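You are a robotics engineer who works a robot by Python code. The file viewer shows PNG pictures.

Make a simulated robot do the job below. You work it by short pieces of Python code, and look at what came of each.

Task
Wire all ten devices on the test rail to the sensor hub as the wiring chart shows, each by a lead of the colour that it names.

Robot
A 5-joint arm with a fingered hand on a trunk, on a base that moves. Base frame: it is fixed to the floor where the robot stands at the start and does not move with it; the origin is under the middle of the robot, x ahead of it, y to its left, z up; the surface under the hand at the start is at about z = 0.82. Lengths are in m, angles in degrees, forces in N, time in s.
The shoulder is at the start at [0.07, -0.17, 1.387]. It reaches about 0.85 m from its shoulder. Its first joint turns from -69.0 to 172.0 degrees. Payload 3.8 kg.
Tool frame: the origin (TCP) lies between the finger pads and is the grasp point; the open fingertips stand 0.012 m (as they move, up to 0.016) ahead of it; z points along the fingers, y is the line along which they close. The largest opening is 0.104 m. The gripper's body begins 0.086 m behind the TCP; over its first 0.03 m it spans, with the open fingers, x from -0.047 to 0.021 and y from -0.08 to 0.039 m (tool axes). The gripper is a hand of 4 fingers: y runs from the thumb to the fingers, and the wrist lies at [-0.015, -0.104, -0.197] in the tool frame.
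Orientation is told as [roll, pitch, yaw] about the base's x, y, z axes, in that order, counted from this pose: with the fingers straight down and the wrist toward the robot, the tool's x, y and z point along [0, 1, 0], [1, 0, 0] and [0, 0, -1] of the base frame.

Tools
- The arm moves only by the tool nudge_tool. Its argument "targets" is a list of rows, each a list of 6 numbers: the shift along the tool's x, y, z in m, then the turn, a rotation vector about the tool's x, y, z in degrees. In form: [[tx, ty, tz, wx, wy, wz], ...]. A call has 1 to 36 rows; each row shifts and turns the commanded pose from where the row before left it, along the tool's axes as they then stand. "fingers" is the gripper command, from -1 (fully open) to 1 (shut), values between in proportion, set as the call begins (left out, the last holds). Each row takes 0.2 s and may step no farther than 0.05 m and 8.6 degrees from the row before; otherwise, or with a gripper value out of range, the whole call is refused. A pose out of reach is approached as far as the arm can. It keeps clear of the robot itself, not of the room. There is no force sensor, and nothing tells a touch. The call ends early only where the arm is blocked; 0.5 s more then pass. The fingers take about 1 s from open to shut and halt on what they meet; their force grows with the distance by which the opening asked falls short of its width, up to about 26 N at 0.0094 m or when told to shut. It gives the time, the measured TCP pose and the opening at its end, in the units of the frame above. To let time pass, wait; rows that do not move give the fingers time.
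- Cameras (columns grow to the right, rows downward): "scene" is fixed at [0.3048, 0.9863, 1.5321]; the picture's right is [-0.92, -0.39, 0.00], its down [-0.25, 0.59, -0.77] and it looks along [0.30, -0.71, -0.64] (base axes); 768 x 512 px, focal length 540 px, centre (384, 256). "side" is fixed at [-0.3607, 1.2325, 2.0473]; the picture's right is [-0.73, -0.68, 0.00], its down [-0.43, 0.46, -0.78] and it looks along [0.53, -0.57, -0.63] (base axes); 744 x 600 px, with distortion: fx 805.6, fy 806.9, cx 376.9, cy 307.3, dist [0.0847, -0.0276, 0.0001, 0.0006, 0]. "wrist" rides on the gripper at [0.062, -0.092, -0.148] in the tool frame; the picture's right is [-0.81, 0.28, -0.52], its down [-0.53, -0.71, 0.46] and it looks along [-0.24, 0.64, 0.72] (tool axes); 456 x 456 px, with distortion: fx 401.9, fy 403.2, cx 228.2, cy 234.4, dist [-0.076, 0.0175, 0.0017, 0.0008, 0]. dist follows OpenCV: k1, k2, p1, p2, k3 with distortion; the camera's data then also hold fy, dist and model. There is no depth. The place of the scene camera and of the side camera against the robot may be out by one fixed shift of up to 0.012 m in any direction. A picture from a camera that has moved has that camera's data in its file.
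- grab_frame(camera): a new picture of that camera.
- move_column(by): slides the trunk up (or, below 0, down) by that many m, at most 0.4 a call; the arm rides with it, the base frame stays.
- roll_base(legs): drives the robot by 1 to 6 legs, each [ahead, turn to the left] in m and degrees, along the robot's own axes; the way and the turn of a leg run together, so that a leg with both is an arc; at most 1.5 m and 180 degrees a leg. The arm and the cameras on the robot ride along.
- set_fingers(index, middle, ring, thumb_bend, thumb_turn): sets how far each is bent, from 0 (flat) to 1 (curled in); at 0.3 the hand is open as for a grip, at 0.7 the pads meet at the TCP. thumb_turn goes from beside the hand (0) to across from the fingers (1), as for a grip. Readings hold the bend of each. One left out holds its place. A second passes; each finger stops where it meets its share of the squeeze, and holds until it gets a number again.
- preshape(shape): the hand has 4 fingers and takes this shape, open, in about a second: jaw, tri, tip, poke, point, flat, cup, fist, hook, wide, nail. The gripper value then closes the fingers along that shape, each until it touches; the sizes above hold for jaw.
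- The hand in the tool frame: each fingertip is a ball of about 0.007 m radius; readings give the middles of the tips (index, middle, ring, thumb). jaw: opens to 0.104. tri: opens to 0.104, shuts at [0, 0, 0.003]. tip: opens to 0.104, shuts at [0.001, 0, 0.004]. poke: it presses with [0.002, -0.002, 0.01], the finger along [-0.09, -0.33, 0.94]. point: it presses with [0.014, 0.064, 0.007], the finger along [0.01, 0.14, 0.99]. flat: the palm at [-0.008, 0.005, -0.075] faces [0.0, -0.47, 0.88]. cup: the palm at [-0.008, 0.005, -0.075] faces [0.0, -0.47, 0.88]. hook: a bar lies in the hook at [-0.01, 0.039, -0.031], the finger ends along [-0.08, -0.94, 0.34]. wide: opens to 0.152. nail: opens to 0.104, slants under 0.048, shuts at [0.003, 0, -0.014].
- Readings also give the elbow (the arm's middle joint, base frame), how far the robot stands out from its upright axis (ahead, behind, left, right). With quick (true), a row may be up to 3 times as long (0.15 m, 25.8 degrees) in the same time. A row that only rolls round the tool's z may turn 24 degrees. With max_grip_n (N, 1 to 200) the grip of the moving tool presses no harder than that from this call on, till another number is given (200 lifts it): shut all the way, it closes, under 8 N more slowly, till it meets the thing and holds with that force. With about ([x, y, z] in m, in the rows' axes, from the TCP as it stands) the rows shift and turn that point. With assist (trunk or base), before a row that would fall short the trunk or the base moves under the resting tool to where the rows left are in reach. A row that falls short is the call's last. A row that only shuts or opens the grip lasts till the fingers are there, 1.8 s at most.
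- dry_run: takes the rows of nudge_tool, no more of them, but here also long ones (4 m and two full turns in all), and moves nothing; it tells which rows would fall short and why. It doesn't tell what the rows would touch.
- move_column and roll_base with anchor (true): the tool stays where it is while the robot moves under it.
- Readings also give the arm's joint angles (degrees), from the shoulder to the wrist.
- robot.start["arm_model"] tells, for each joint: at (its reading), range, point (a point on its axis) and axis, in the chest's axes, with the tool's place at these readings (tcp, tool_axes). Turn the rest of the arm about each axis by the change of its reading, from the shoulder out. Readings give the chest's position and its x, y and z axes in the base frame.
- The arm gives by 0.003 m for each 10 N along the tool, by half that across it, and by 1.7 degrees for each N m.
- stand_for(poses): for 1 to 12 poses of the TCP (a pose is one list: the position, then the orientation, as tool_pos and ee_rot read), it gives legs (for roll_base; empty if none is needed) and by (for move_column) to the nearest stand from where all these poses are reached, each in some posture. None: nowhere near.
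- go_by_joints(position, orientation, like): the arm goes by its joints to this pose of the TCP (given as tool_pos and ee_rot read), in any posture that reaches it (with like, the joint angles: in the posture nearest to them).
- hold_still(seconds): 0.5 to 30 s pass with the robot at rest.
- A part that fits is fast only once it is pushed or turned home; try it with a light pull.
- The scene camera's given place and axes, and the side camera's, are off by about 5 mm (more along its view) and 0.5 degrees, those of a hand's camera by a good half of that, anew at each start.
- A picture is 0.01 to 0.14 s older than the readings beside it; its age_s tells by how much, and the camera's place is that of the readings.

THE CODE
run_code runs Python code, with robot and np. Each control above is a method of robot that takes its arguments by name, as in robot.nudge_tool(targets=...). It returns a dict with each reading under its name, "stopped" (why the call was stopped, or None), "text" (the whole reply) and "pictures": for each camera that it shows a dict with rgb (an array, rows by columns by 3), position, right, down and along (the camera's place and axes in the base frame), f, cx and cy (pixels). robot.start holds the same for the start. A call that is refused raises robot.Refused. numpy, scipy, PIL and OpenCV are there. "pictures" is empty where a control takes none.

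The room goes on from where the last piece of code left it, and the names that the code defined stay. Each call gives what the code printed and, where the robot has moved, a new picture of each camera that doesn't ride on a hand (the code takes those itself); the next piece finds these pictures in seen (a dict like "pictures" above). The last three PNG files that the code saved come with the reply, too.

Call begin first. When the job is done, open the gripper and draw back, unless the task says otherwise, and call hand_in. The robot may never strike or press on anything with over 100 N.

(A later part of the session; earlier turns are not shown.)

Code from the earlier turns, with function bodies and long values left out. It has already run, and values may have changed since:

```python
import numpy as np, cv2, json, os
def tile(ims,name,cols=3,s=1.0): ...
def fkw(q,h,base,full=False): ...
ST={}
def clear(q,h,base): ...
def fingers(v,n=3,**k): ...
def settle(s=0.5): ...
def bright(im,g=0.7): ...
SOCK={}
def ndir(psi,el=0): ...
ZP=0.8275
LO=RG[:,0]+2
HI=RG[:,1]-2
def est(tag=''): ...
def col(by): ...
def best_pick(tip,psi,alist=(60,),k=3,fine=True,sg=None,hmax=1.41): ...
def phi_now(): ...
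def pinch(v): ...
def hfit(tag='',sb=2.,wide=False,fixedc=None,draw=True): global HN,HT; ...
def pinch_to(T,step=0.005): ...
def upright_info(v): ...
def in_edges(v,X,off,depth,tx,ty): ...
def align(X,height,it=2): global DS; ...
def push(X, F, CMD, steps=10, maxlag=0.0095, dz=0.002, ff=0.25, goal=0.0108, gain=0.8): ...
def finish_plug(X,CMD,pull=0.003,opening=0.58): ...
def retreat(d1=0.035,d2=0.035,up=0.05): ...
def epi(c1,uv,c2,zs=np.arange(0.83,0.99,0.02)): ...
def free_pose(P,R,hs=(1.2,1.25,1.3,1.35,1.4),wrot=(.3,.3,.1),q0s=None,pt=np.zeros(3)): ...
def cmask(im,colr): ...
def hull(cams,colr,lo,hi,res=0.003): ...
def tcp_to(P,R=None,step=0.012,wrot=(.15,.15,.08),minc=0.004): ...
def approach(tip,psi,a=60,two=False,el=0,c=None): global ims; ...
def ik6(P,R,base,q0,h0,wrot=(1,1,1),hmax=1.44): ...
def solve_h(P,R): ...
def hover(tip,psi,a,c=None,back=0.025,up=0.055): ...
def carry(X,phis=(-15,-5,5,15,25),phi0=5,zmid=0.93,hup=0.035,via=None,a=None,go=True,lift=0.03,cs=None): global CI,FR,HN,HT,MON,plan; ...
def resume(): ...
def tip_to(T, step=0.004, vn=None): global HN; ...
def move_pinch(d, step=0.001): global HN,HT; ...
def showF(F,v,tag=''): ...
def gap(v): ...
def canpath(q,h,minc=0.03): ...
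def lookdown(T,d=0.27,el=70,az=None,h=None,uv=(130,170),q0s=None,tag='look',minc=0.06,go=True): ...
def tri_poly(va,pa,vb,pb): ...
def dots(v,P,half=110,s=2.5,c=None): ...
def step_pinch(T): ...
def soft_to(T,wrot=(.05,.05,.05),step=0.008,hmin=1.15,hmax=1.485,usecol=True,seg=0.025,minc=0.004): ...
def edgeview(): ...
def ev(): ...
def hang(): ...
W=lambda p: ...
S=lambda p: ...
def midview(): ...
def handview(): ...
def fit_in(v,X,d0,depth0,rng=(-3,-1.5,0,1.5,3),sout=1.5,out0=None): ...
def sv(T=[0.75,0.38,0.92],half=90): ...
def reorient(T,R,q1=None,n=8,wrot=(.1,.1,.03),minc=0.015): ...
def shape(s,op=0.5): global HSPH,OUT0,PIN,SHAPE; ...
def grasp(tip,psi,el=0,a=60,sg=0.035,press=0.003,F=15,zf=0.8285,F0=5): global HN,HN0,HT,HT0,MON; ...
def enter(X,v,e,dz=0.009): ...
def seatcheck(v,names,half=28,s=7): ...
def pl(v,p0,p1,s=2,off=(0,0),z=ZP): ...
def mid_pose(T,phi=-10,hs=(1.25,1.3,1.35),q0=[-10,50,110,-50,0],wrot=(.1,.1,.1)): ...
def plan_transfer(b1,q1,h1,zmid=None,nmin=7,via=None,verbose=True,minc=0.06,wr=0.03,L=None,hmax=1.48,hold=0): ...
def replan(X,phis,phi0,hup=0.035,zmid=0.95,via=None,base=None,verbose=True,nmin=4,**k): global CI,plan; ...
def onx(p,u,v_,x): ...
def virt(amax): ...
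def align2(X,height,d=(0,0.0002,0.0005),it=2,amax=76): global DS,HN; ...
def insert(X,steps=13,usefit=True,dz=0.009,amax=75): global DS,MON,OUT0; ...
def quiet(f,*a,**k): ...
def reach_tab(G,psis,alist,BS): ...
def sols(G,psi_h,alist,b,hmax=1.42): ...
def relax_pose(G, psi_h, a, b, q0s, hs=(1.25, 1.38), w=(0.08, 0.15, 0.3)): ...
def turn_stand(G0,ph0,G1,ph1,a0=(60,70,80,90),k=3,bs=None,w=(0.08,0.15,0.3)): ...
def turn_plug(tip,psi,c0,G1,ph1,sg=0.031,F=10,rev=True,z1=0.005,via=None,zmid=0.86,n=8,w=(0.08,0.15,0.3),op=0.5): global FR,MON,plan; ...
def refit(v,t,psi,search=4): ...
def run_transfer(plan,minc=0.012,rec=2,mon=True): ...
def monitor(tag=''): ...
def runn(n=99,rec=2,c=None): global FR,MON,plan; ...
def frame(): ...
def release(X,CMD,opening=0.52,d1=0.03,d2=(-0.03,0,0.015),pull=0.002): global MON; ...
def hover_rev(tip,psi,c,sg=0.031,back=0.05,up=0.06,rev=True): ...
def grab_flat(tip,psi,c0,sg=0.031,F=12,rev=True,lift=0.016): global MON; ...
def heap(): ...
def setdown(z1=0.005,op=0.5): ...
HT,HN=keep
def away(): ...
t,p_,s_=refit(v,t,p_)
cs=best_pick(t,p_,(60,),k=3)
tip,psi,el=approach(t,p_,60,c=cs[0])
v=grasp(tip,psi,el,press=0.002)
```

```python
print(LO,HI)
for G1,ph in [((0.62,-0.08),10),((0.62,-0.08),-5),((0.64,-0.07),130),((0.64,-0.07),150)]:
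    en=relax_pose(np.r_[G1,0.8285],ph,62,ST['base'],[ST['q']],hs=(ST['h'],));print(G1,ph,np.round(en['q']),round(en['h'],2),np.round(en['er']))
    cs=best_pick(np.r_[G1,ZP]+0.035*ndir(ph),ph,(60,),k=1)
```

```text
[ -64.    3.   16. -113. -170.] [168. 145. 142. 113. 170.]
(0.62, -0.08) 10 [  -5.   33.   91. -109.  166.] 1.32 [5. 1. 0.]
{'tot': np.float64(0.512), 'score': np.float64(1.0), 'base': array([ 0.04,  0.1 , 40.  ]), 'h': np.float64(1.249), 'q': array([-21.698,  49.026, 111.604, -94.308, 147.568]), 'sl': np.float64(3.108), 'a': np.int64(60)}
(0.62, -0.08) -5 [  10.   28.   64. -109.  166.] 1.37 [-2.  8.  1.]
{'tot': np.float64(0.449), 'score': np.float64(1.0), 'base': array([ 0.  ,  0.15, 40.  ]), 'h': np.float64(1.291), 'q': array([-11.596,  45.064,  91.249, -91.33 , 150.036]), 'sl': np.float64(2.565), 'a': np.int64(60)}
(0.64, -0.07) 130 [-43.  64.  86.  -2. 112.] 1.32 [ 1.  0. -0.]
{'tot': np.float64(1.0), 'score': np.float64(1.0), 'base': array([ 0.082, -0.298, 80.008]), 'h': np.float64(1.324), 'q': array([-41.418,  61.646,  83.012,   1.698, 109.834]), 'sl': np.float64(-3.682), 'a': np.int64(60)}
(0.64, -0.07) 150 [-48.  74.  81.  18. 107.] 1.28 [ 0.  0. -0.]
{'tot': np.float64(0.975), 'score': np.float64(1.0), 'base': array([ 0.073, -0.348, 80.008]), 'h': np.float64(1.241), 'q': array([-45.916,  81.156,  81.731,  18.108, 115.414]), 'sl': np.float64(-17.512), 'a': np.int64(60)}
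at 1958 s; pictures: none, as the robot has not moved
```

```python
en=relax_pose(np.r_[0.64,-0.07,0.8285],17,62,ST['base'],[ST['q']],hs=(ST['h'],));print(np.round(en['q']),round(en['h'],2),np.round(en['er']))
FR=[];MON=[]
plan=plan_transfer(ST['base'],en['q'],en['h']+0.018,zmid=0.855,nmin=5,verbose=True,minc=0.03);mc=min(p_['c'] for p_ in plan);print(mc);assert mc>0.004
run_transfer(plan,minc=0.002,rec=3,mon=False);settle();v=est();MON.append(cv2.resize(dots(v,pinch(v)),(400,400)))
col(-(clear(ST['q'],ST['h'],ST['base'])-0.005+0.002));settle();fingers(0.5,5);settle();v=est();MON.append(cv2.resize(dots(v,pinch(v)),(400,400)))
col(0.02);settle();v=est();MON.append(cv2.resize(bright(v['rgb']),(400,400)));tile(MON,'b.png',3)
```

```text
[  -5.   37.   94. -109.  160.] 1.3 [4. 1. 0.]
[0 0] [-19.  45.  90. -83. 154.] h1.35 P [ 0.71 -0.11  0.84] swing [ 0.72 -0.11  0.83] n [0.8 0.5 0.1] y [ 0.6 -0.8 -0. ] c 0.013 0.025
[0 0] [-15.  43.  92. -90. 155.] h1.36 P [ 0.69 -0.1   0.85] swing [ 0.71 -0.11  0.84] n [0.9 0.5 0.1] y [ 0.5 -0.8 -0. ] c 0.030 0.035
[0 0] [-12.  41.  93. -96. 157.] h1.35 P [ 0.68 -0.09  0.85] swing [ 0.69 -0.1   0.85] n [0.9 0.4 0. ] y [ 0.5 -0.9 -0. ] c 0.041 0.041
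[0 0] [  -8.   39.   94. -103.  158.] h1.33 P [ 0.66 -0.08  0.85] swing [ 0.68 -0.09  0.85] n [1.  0.3 0. ] y [ 0.4 -0.9 -0.1] c 0.041 0.041
[0 0] [  -5.   37.   94. -109.  160.] h1.31 P [ 0.64 -0.07  0.83] swing [ 0.66 -0.08  0.85] n [1.  0.2 0. ] y [ 0.3 -1.  -0.1] c 0.031 0.031
0.013028902775499736
at 1972 s; pictures: scene, side, b.png
```

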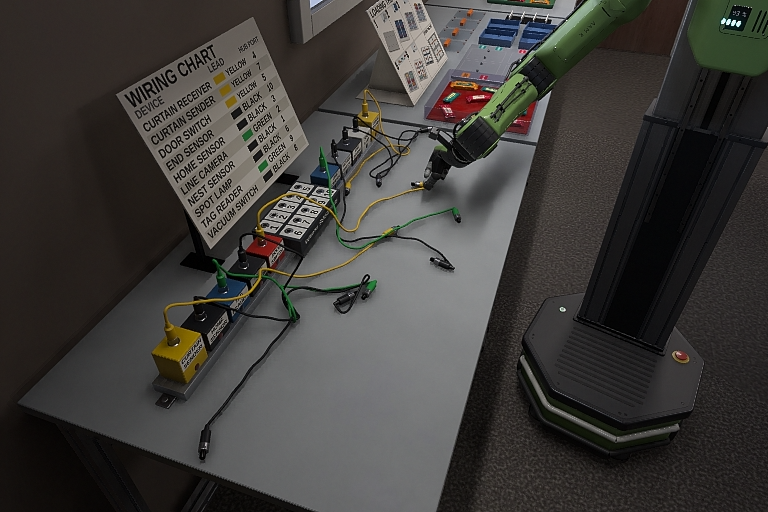

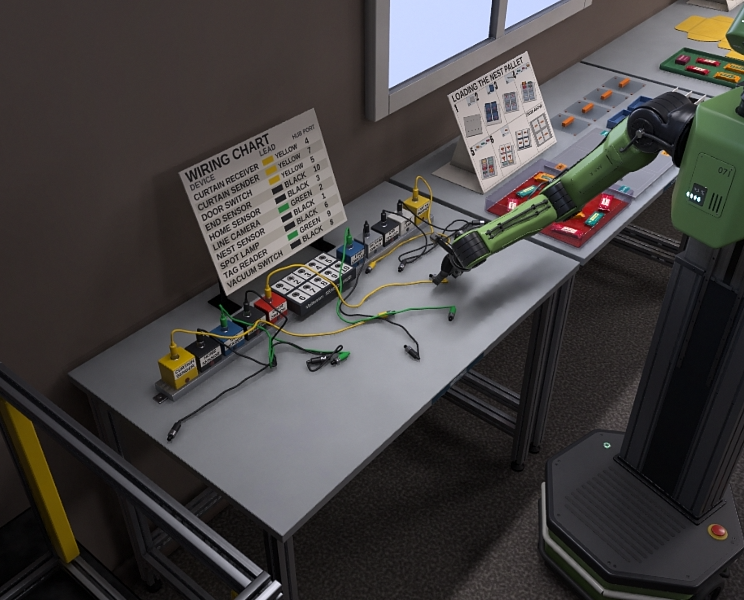

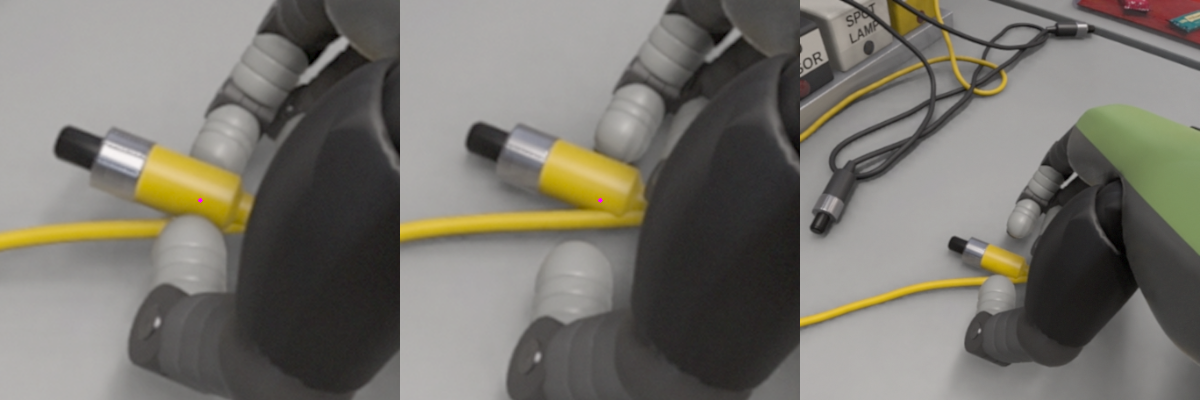

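```python
t,p_=pl(v,(950,240),(1025,270),s=400/456,off=(800,0));t,p_,s_=refit(v,t,p_);print(t,p_,s_)
def highpinch(t,p_,sg=0.030,z=0.8315,F=5):
    global MON
    v=est();G=np.array(t)-sg*ndir(p_);e=G-pinch(v);move_pinch([e[0],e[1],0],0.002);settle();v=est()
    col(z-pinch(v)[2]);settle();v=est();print('tips z',[round((v['Pm']+v['Rm']@v['tips'][i])[2],4) for i in (0,3)],'err',np.round((G-pinch(v))*1000,1));MON=[cv2.resize(dots(v,pinch(v)),(400,400))]
    fingers(1.0,7,max_grip_n=F);settle();v=est();MON.append(cv2.resize(dots(v,pinch(v)),(400,400)));print('open',ST['r']['opening'])
    col(0.008);col(0.008);col(0.02);settle();v=est();MON.append(cv2.resize(dots(v,pinch(v)),(400,400)));print('open',ST['r']['opening']);tile(MON,'b.png',3);return v
v=highpinch(t,p_)
```

```text
[ 0.6757 -0.0706  0.8275] 11.18798426646563 0.24350519414949828
tips z [np.float64(0.8305), np.float64(0.8339)] err [-0.7  0.8 -4.7]
open 0.0117
open 0.0117
at 1982 s; pictures: scene, side, b.png
```

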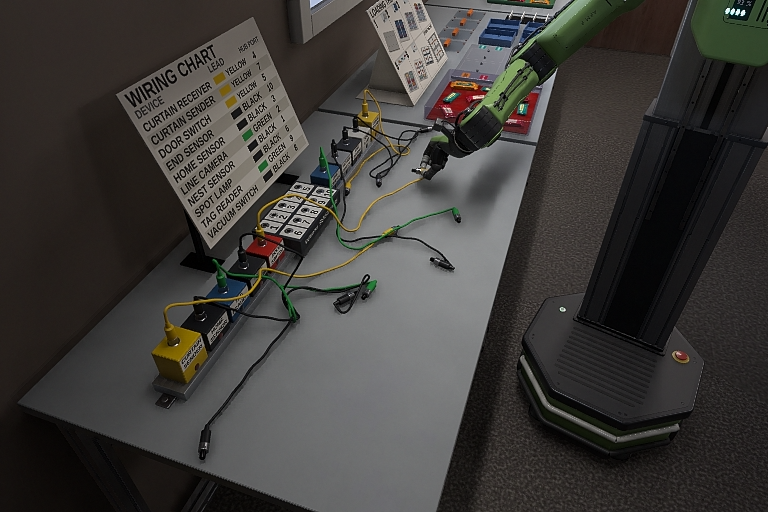

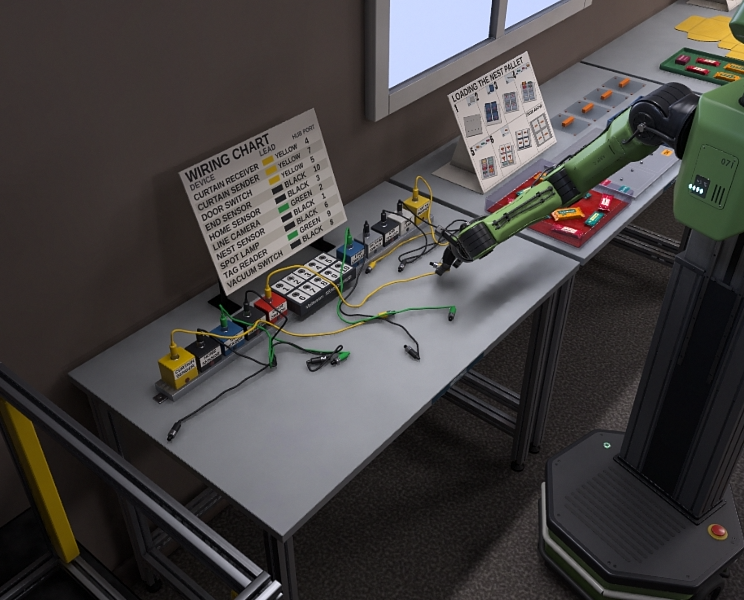

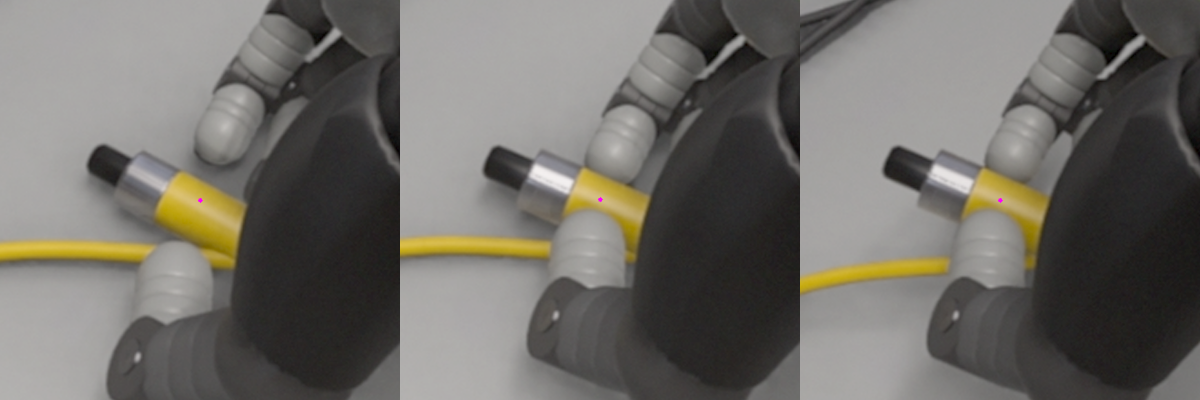

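```python
MON=[];col(0.03);v=est();Pn=pinch(v);print(Pn)
v=soft_to(Pn+[0.035,0.02,0],usecol=False,wrot=(.15,.15,.15));MON.append(cv2.resize(bright(v['rgb']),(400,400)))
col(-(clear(ST['q'],ST['h'],ST['base'])-0.005));settle();v=est();MON.append(cv2.resize(bright(v['rgb']),(400,400)));tile(MON,'b.png',3);print(pinch(v),ST['q'],ST['r']['opening'])
```

```text
[ 0.6478 -0.0769  0.8975]
[ 0.6831 -0.0571  0.8329] [ -3.8  40.1  88.5 -99.8 152.6] 0.0117
at 1987 s; pictures: scene, side, b.png
```

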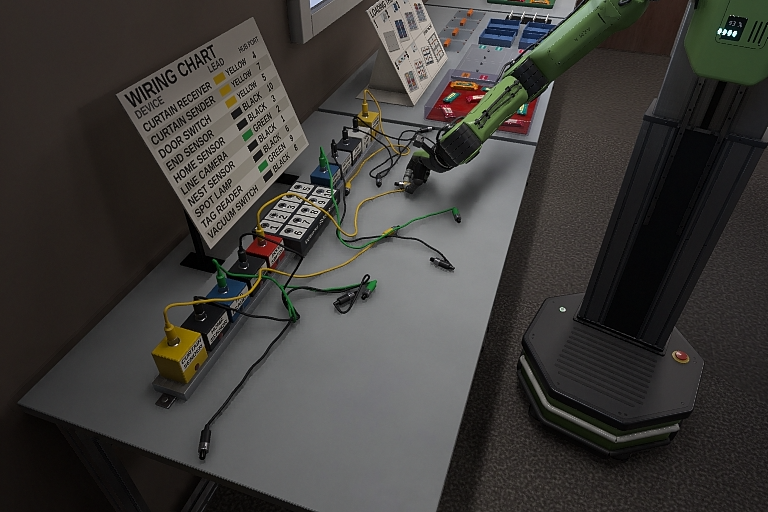

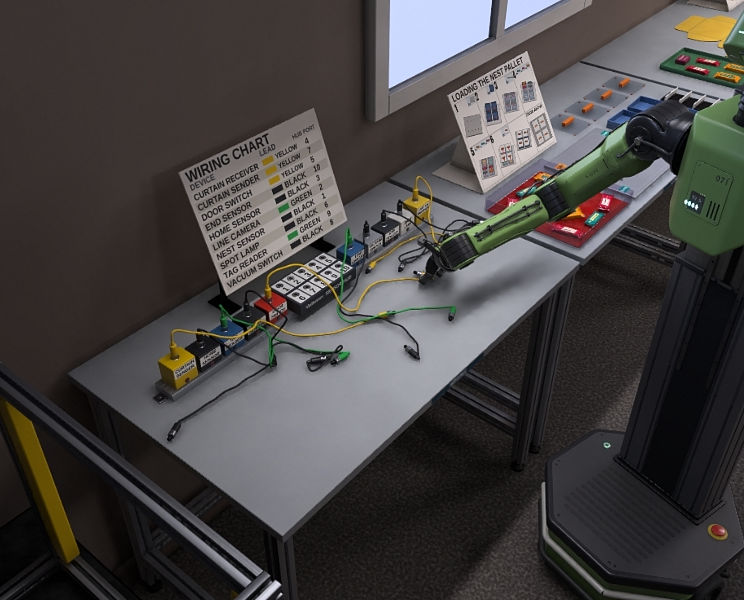

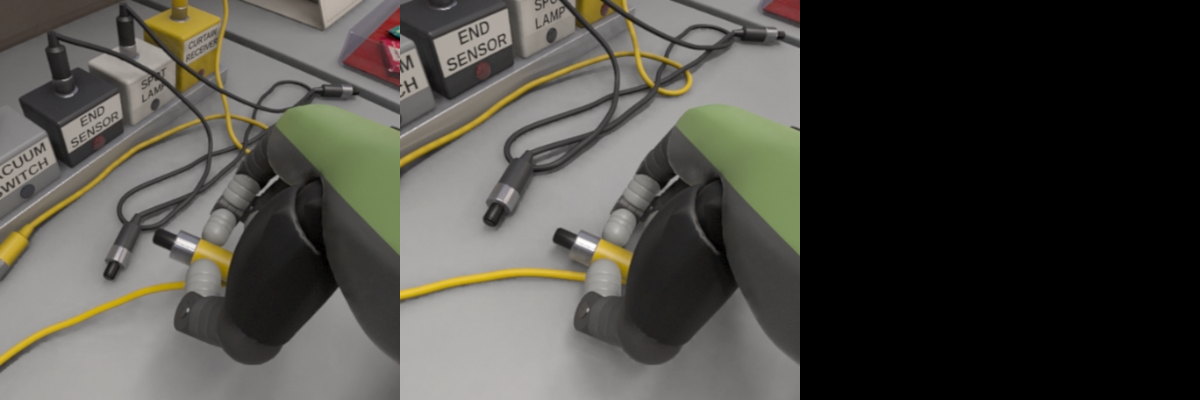

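```python
col(0.03);col(0.04)
en=relax_pose(np.r_[0.665,-0.085,0.8285],155,62,ST['base'],[[-48,74,81,18,107]],hs=(1.28,));print(np.round(en['q']),round(en['h'],2),np.round(en['er']))
FR=[];MON=[]
plan=plan_transfer(ST['base'],en['q'],en['h']+0.05,zmid=0.90,nmin=9,verbose=True,minc=0.05);mc=min(p_['c'] for p_ in plan);print(mc);assert mc>0.01
run_transfer(plan,minc=0.002,rec=3,mon=False);settle();v=est();MON.append(cv2.resize(bright(v['rgb']),(500,500)));tile(MON,'b.png',3);tile(FR,'a.png',3);print(ST['r']['opening'])
```

```text
[-49.  77.  73.  29. 106.] 1.27 [ 0.  0. -0.]
[0 0] [-11.  41.  90. -86. 147.] h1.40 P [ 0.69 -0.06  0.89] swing [ 0.69 -0.06  0.89] n [0.8 0.6 0. ] y [ 0.6 -0.8 -0.1] c 0.075 0.076
[0 0] [-18.  43.  90. -71. 142.] h1.42 P [ 0.68 -0.06  0.89] swing [ 0.69 -0.06  0.89] n [0.7 0.7 0. ] y [ 0.8 -0.6 -0.1] c 0.076 0.079
[0 0] [-25.  47.  90. -57. 137.] h1.44 P [ 0.68 -0.06  0.9 ] swing [ 0.68 -0.06  0.89] n [0.5 0.9 0. ] y [ 0.9 -0.4 -0.1] c 0.079 0.085
[0 0] [-30.  50.  89. -42. 132.] h1.44 P [ 0.68 -0.07  0.9 ] swing [ 0.68 -0.06  0.9 ] n [0.2 1.  0. ] y [ 1.  -0.1 -0.1] c 0.085 0.085
[0 0] [-35.  55.  87. -28. 126.] h1.43 P [ 0.67 -0.07  0.9 ] swing [ 0.68 -0.07  0.9 ] n [-0.  1.  0.] y [ 1.   0.1 -0.1] c 0.085 0.085
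[0 0] [-39.  60.  84. -13. 121.] h1.42 P [ 0.67 -0.07  0.9 ] swing [ 0.67 -0.07  0.9 ] n [-0.3  1.   0. ] y [ 0.9  0.4 -0. ] c 0.085 0.085
[0 0] [-43.  66.  81.   1. 116.] h1.39 P [ 0.67 -0.08  0.89] swing [ 0.67 -0.07  0.9 ] n [-0.5  0.9  0. ] y [ 0.8  0.6 -0. ] c 0.086 0.086
[0 0] [-46.  71.  77.  15. 111.] h1.36 P [ 0.66 -0.08  0.88] swing [ 0.67 -0.08  0.89] n [-0.7  0.7  0. ] y [ 0.6  0.8 -0. ] c 0.076 0.076
[0 0] [-49.  77.  73.  29. 106.] h1.32 P [ 0.66 -0.08  0.86] swing [ 0.66 -0.08  0.88] n [-0.9  0.5  0. ] y [ 0.4  0.9 -0. ] c 0.065 0.065
0.0645709257744499
0.0112
at 2009 s; pictures: scene, side, b.png, a.png
```

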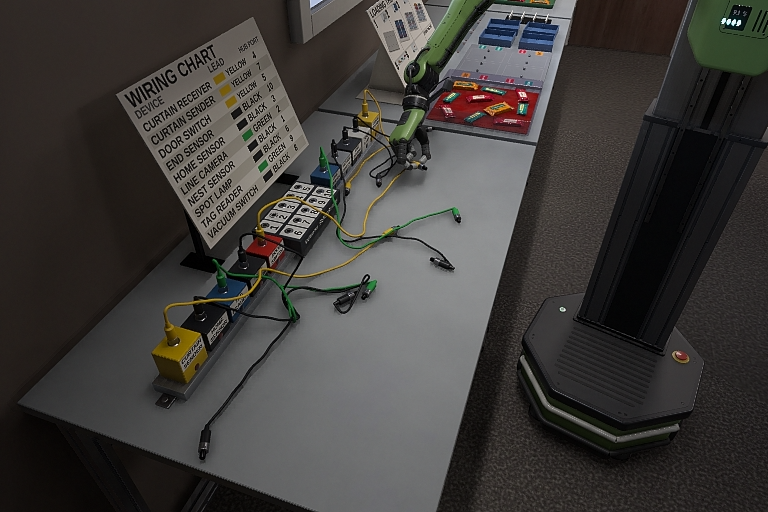

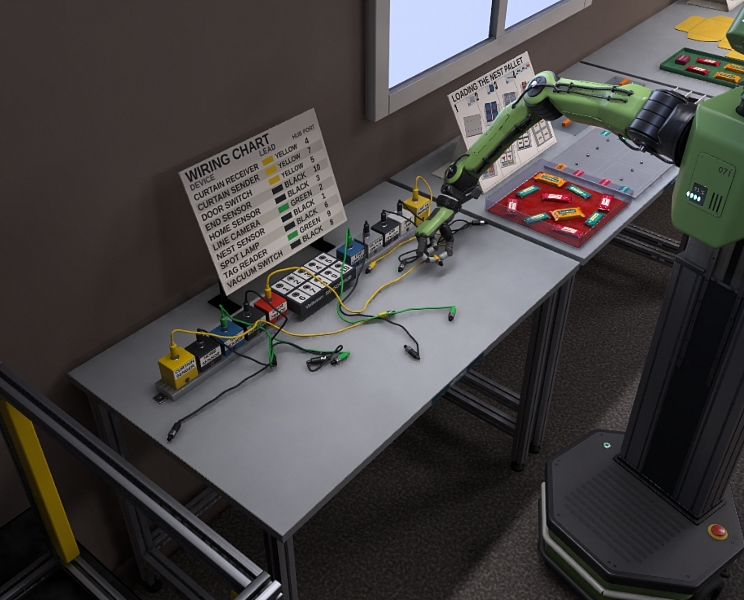

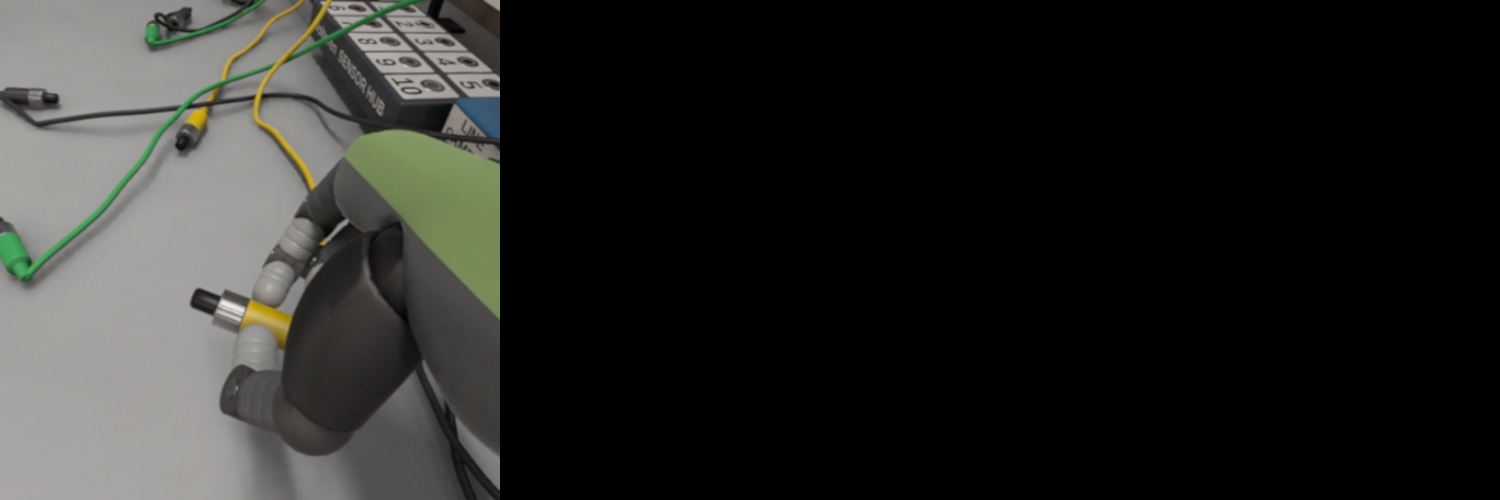

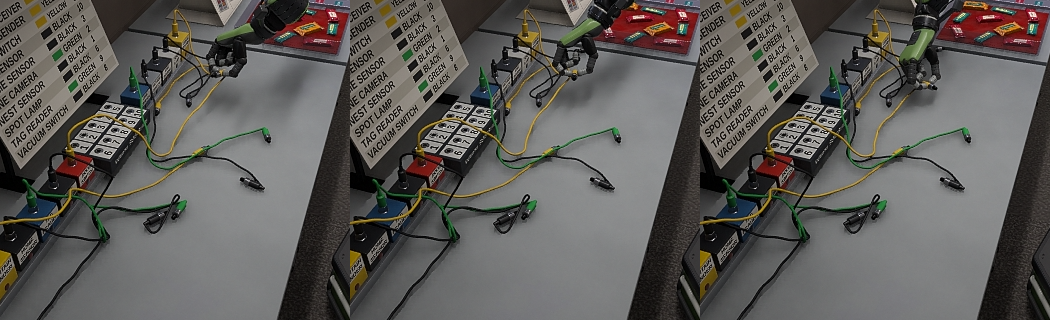

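```python
v=est();t0_=v['Pm']+v['Rm']@HT
setdown();v=est()
cv2.imwrite('a.png',cv2.cvtColor(cv2.resize(bright(v['rgb'],0.7),(912,912),interpolation=cv2.INTER_CUBIC),cv2.COLOR_RGB2BGR));print(t0_)
```

```text
[ 0.6336 -0.0659  0.8827]
at 2016 s; pictures: scene, side, a.png
```

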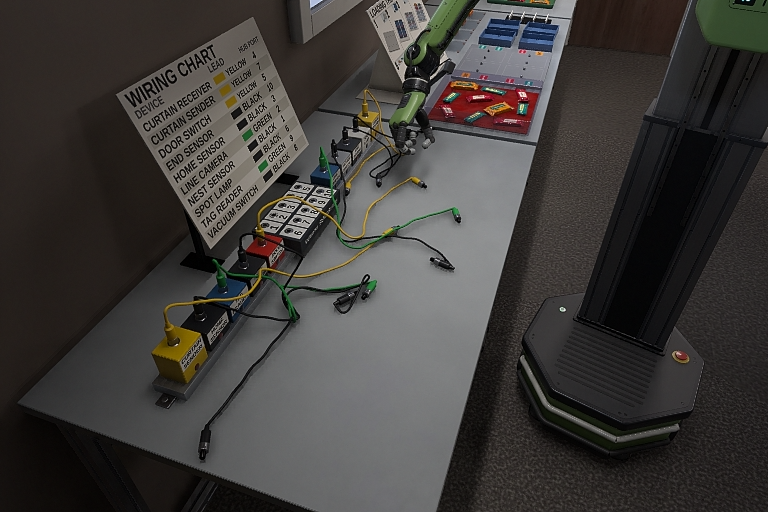

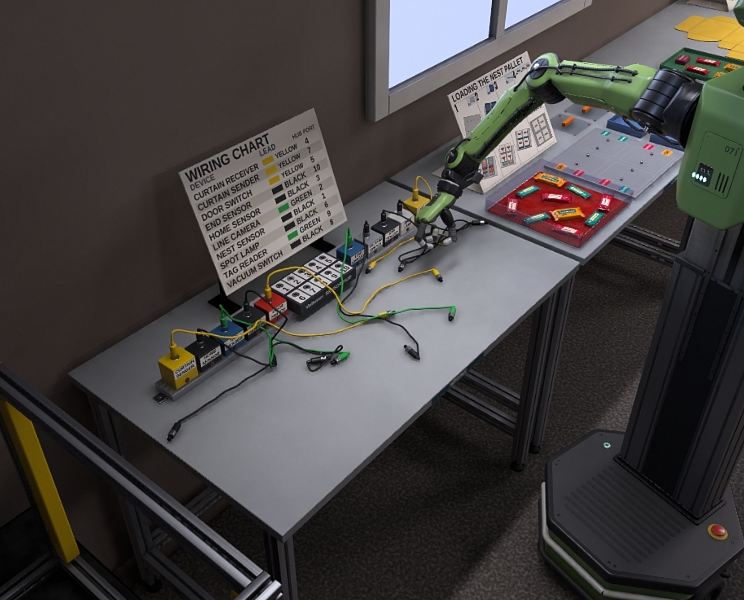

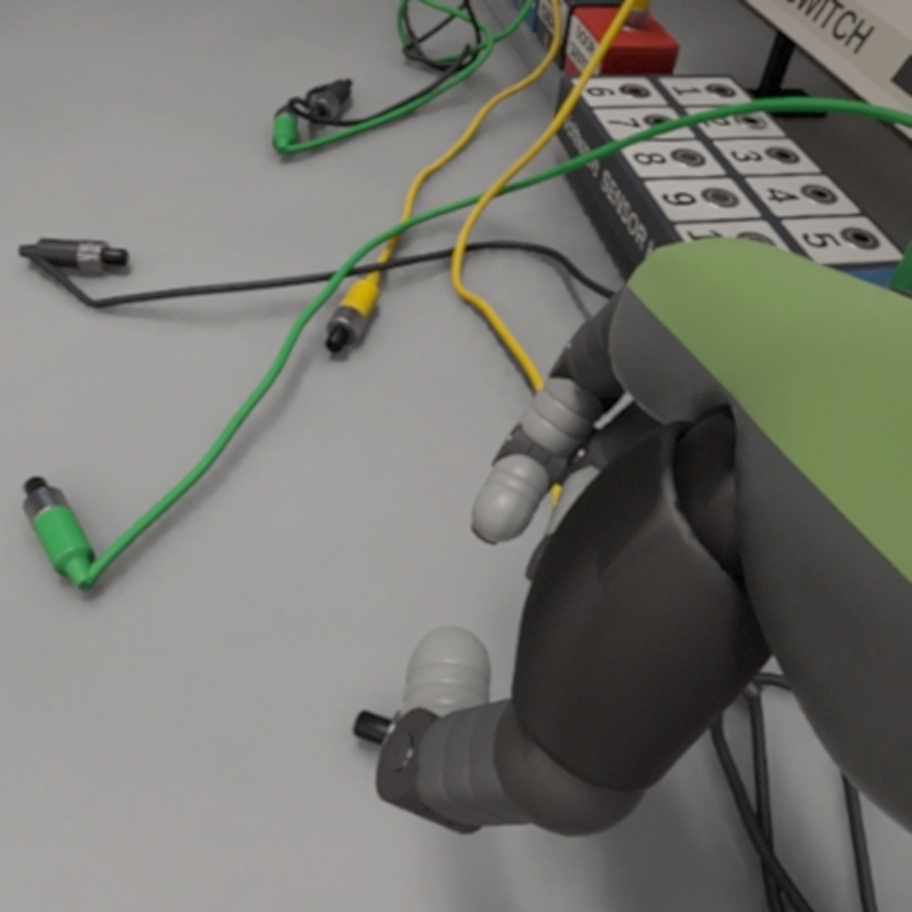

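```python
t,p_=pl(v,(358,722),(480,752));print(t,p_)
cs=best_pick(t,p_,(60,),k=2)
tip,psi,el=approach(t,p_,60,c=cs[0])
```

```text
[ 0.6384 -0.072   0.8275] 159.20184004804074
{'tot': np.float64(0.948), 'score': np.float64(0.973), 'base': array([ 0.073, -0.348, 80.008]), 'h': np.float64(1.212), 'q': array([-46.373,  85.216,  70.878,  35.318, 112.969]), 'sl': np.float64(-34.225), 'a': np.int64(60)}
{'tot': np.float64(0.898), 'score': np.float64(0.988), 'base': array([ 0.064, -0.397, 90.008]), 'h': np.float64(1.232), 'q': array([-46.233,  78.791,  59.373,  39.971, 113.58 ]), 'sl': np.float64(-14.342), 'a': np.int64(60)}
plug [ 0.6374 -0.0726  0.8275] 152.63928750412452 0.2617978661664927
at 2021 s; pictures: scene, side, a.png
```

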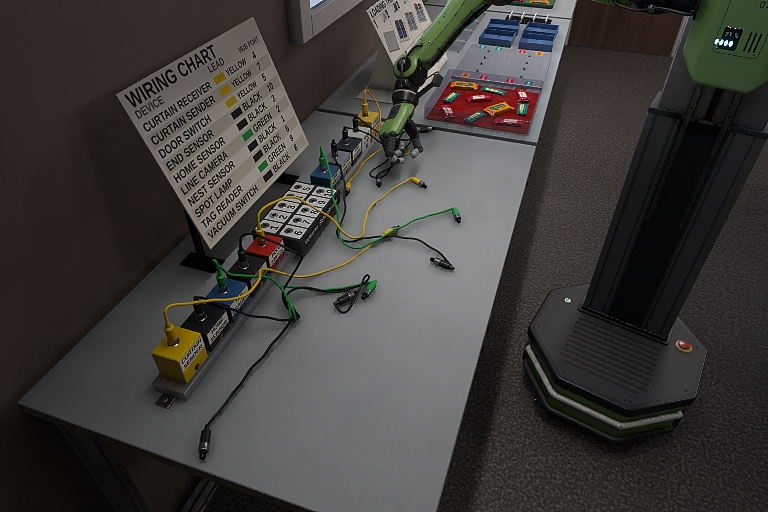

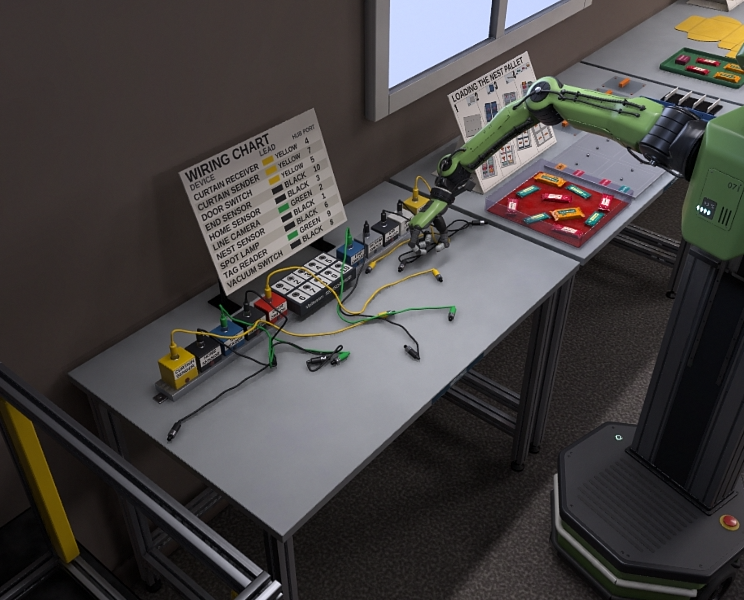

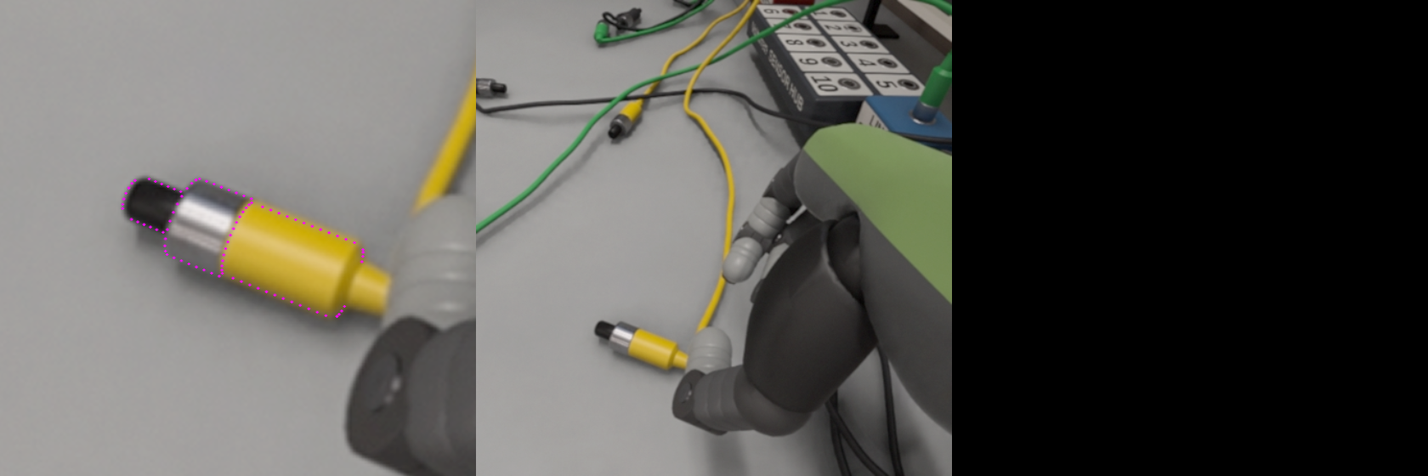

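```python
v=grasp(tip,psi,el)
X=SOCK[5];col(0.04)
replan(X,(-25,-20,-15,-10,-5),-15,hup=0.045,zmid=0.98,nmin=10,via=[0.70,0.08,0.99])
```

```text
pre err [ 0.5614 -1.9968 -0.5365] [-0.0678  0.31    0.0299]
down [ 0.4182 -0.6073  0.1865] [[0.0012, 0.02, -0.0145], [-0.008, -0.0024, -0.0463], [-0.0244, -0.0074, -0.0567], [0.0018, -0.0213, -0.0149]]
pressed z [np.float64(0.8273), np.float64(0.828)]
shut open 0.01 tip [34.3 -1.6  4. ] ab [60.2 -1.7] grip s 36.7 out 1.0 side 0.3 s 0.273
lift open 0.0091 tip [34.2 -3.   4.1] ab [59.2 -2.9] grip s 36.3 out -0.8 side 0.7 s 0.269
firm open 0.0087 tip [34.  -3.5  4.3] ab [58.9 -3.3] grip s 36.3 out -0.7 side 0.4 s 0.269
{'score': np.float64(0.972), 'base': array([ 0.099, -0.202, 69.927]), 'h': np.float64(1.201), 'q': array([ 16.307,  48.5  ,  77.882, -44.589, -16.452]), 'k': np.float64(0.514), 'kr': np.float64(0.136), 'cl': np.float64(0.104), 'phi': np.int64(-15), 'tot': np.float64(0.839)}
[0.05 0.  ] [-46.  77.  75.  23. 102.] h1.36 P [ 0.67 -0.05  0.92] swing [ 0.67 -0.04  0.87] n [-0.9  0.4 -0.2] y [0.4 0.9 0.1] c 0.053 0.101
[0.05 0.  ] [-45.  72.  77.  16.  89.] h1.43 P [ 0.69 -0.03  0.95] swing [ 0.68 -0.01  0.92] n [-0.9  0.3 -0.3] y [0.4 0.9 0.1] c 0.090 0.121
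[0.05 0.  ] [-43.  67.  78.   8.  76.] h1.48 P [0.7  0.01 0.97] swing [0.69 0.02 0.95] n [-0.8  0.3 -0.5] y [0.3 0.9 0.1] c 0.113 0.137
[  0. -10.] [-30.  62.  86.   2.  63.] h1.44 P [0.72 0.02 0.98] swing [ 0.73 -0.1   0.97] n [-0.7  0.5 -0.5] y [0.3 0.9 0.4] c 0.127 0.127
[0 0] [-24.  59.  87.  -6.  50.] h1.42 P [0.74 0.04 0.98] swing [0.72 0.02 0.98] n [-0.6  0.4 -0.7] y [0.3 0.9 0.4] c 0.140 0.132
[0 0] [-17.  56.  87. -13.  36.] h1.41 P [0.76 0.06 0.98] swing [0.74 0.04 0.98] n [-0.5  0.4 -0.8] y [0.2 0.9 0.4] c 0.123 0.117
[0 0] [-10.  53.  86. -21.  23.] h1.39 P [0.79 0.08 0.98] swing [0.76 0.06 0.98] n [-0.3  0.3 -0.9] y [0.2 0.9 0.3] c 0.106 0.106
[0 0] [ -3.  51.  85. -29.  10.] h1.36 P [0.82 0.09 0.97] swing [0.79 0.08 0.98] n [-0.2  0.2 -0.9] y [0.2 0.9 0.3] c 0.090 0.090
[0 0] [  6.  49.  82. -37.  -3.] h1.31 P [0.86 0.1  0.96] swing [0.82 0.09 0.97] n [-0.1  0.1 -1. ] y [0.2 1.  0.2] c 0.077 0.077
[0 0] [ 16.  49.  78. -45. -16.] h1.25 P [0.89 0.11 0.95] swing [0.86 0.1  0.96] n [ 0.  0. -1.] y [0.3 1.  0.1] c 0.069 0.056
min clear 0.053
at 2034 s; pictures: scene, side, b.png
```

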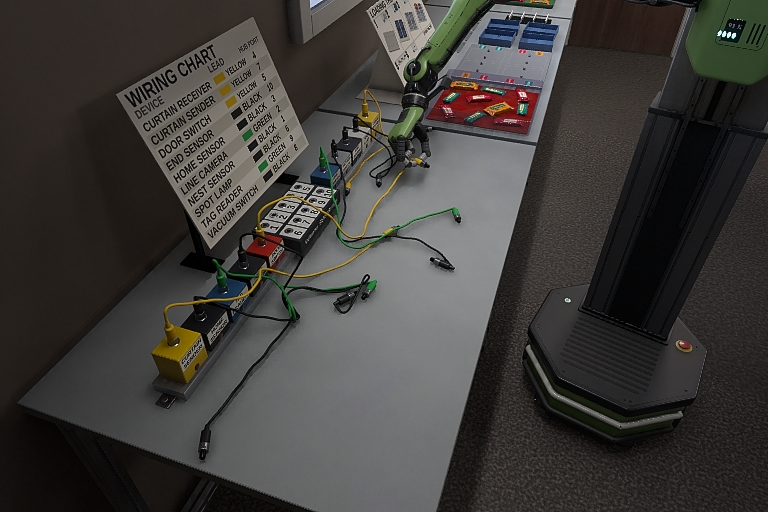

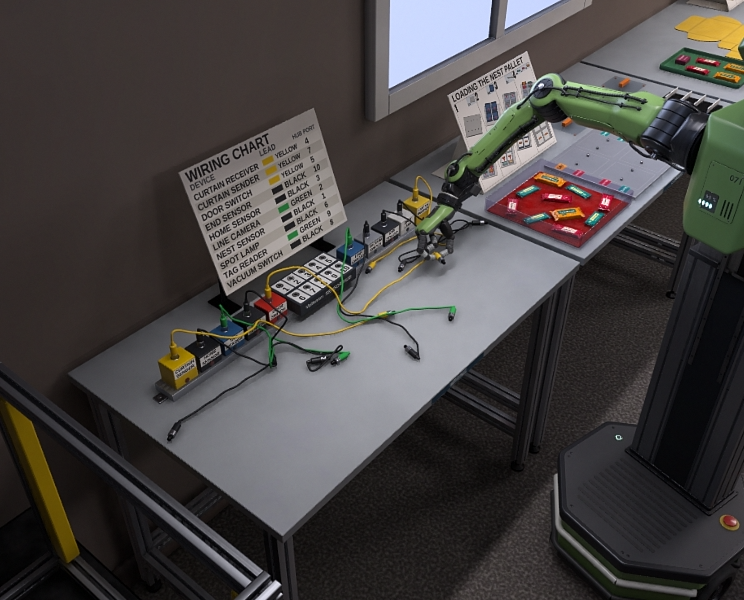

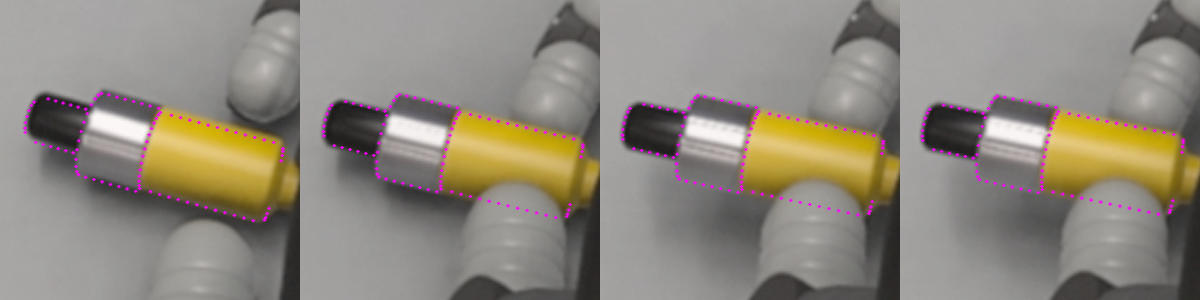

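```python
replan(X,(-15,),-15,hup=0.06,zmid=1.03,nmin=10,via=[0.72,0.12,1.03],base=CI['base'],verbose=False)
for p_ in plan: print(np.round(fkw(p_['q'],p_['h'],p_['b'])[0],3),round(p_['h'],2),round(p_['c'],3))
runn(8)
```

```text
{'score': np.float64(0.972), 'base': array([ 0.099, -0.202, 69.927]), 'h': np.float64(1.201), 'q': array([ 16.307,  48.5  ,  77.882, -44.589, -16.452]), 'k': np.float64(0.514), 'kr': np.float64(0.136), 'cl': np.float64(0.104), 'phi': np.int64(-15)}
min clear 0.053
[ 0.678 -0.048  0.937] 1.37 0.053
[ 0.692 -0.012  0.987] 1.44 0.1
[0.712 0.033 1.017] 1.48 0.14
[0.729 0.039 1.03 ] 1.44 0.156
[0.75  0.065 1.03 ] 1.42 0.163
[0.775 0.082 1.03 ] 1.41 0.151
[0.801 0.096 1.025] 1.39 0.14
[0.83  0.104 1.011] 1.36 0.128
[0.862 0.108 0.992] 1.32 0.096
[0.894 0.107 0.966] 1.26 0.059
[7 a60 b-2 o-0.8] [6 a59 b-1 o-0.9] [5 a58 b-3 o-0.7] [4 a59 b-2 o-0.7] [3 a61 b-1 o-0.1] [2 a59 b-1 o-0.3] [1 a59 b-1 o-0.4] [0 a60 b-1 o-0.2]
at 2066 s; pictures: scene, side, a.png, b.png
```

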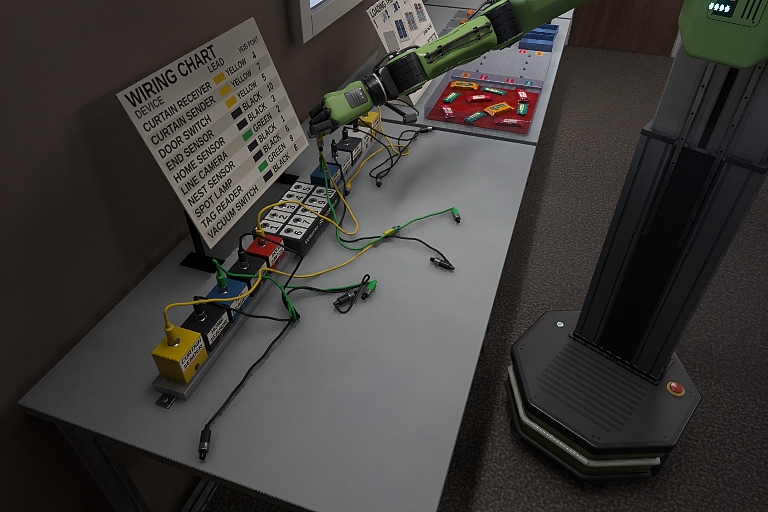

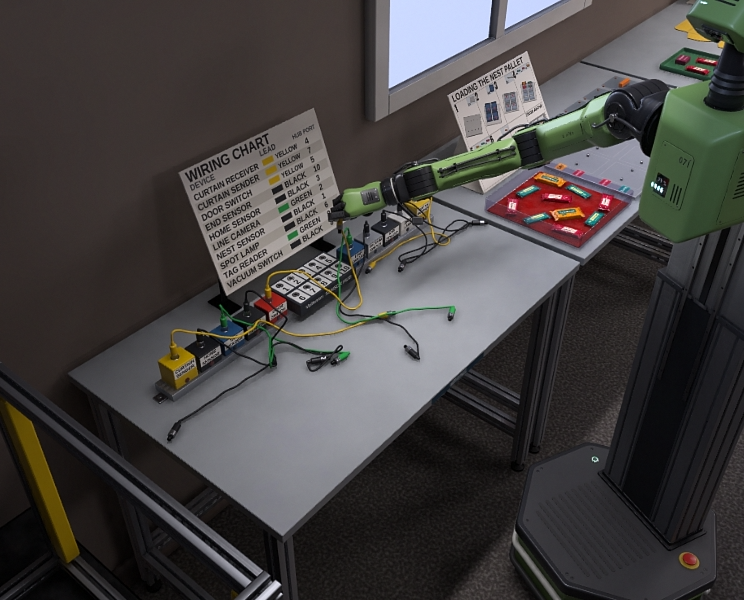

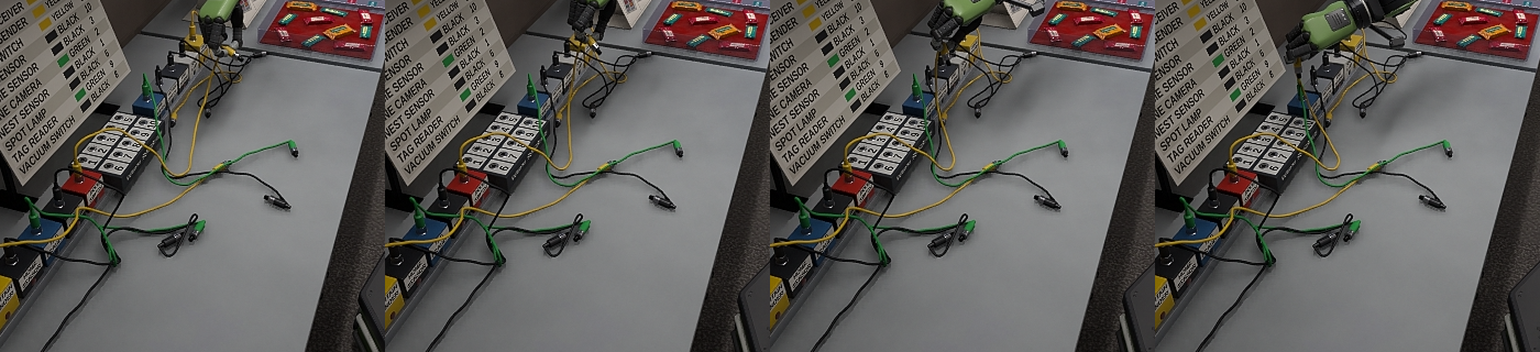

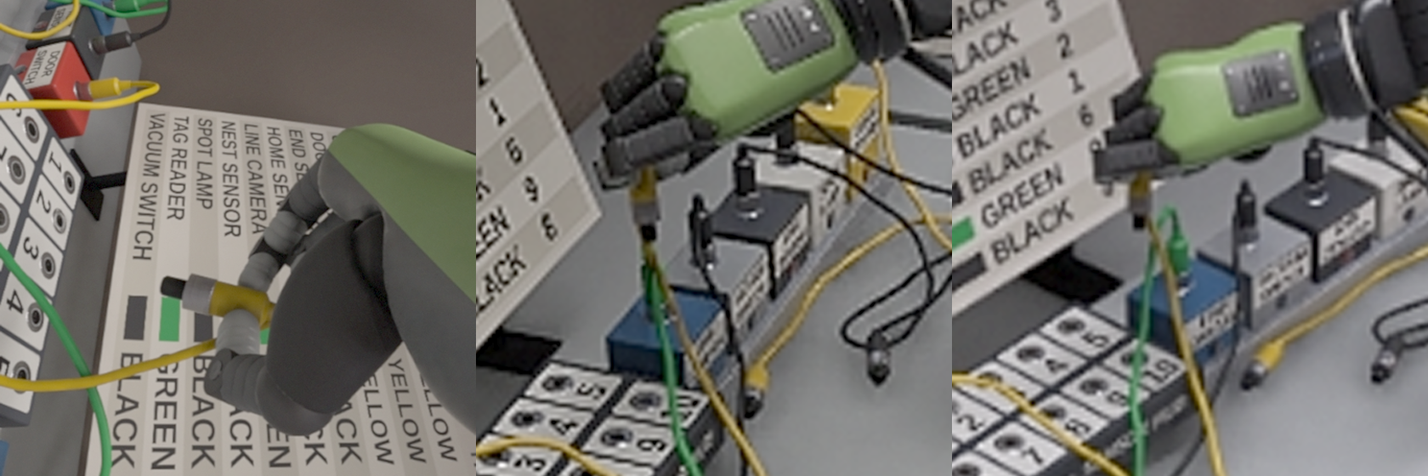

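```python
runn()
```

```text
[1 a60 b-1 o-0.3] [0 a61 b-1 o-0.0] 
there open 0.0087 tip [34.7 -1.8  3.5] ab [60.6 -0.9] grip s 36.3 out 0.2 side 0.2 s 0.252
   tip-X [-1.6  2.7 59.3] n [-0.02  0.05 -1.  ] tilt 3.2 phi -13
at 2074 s; pictures: scene, side, a.png, b.png
```

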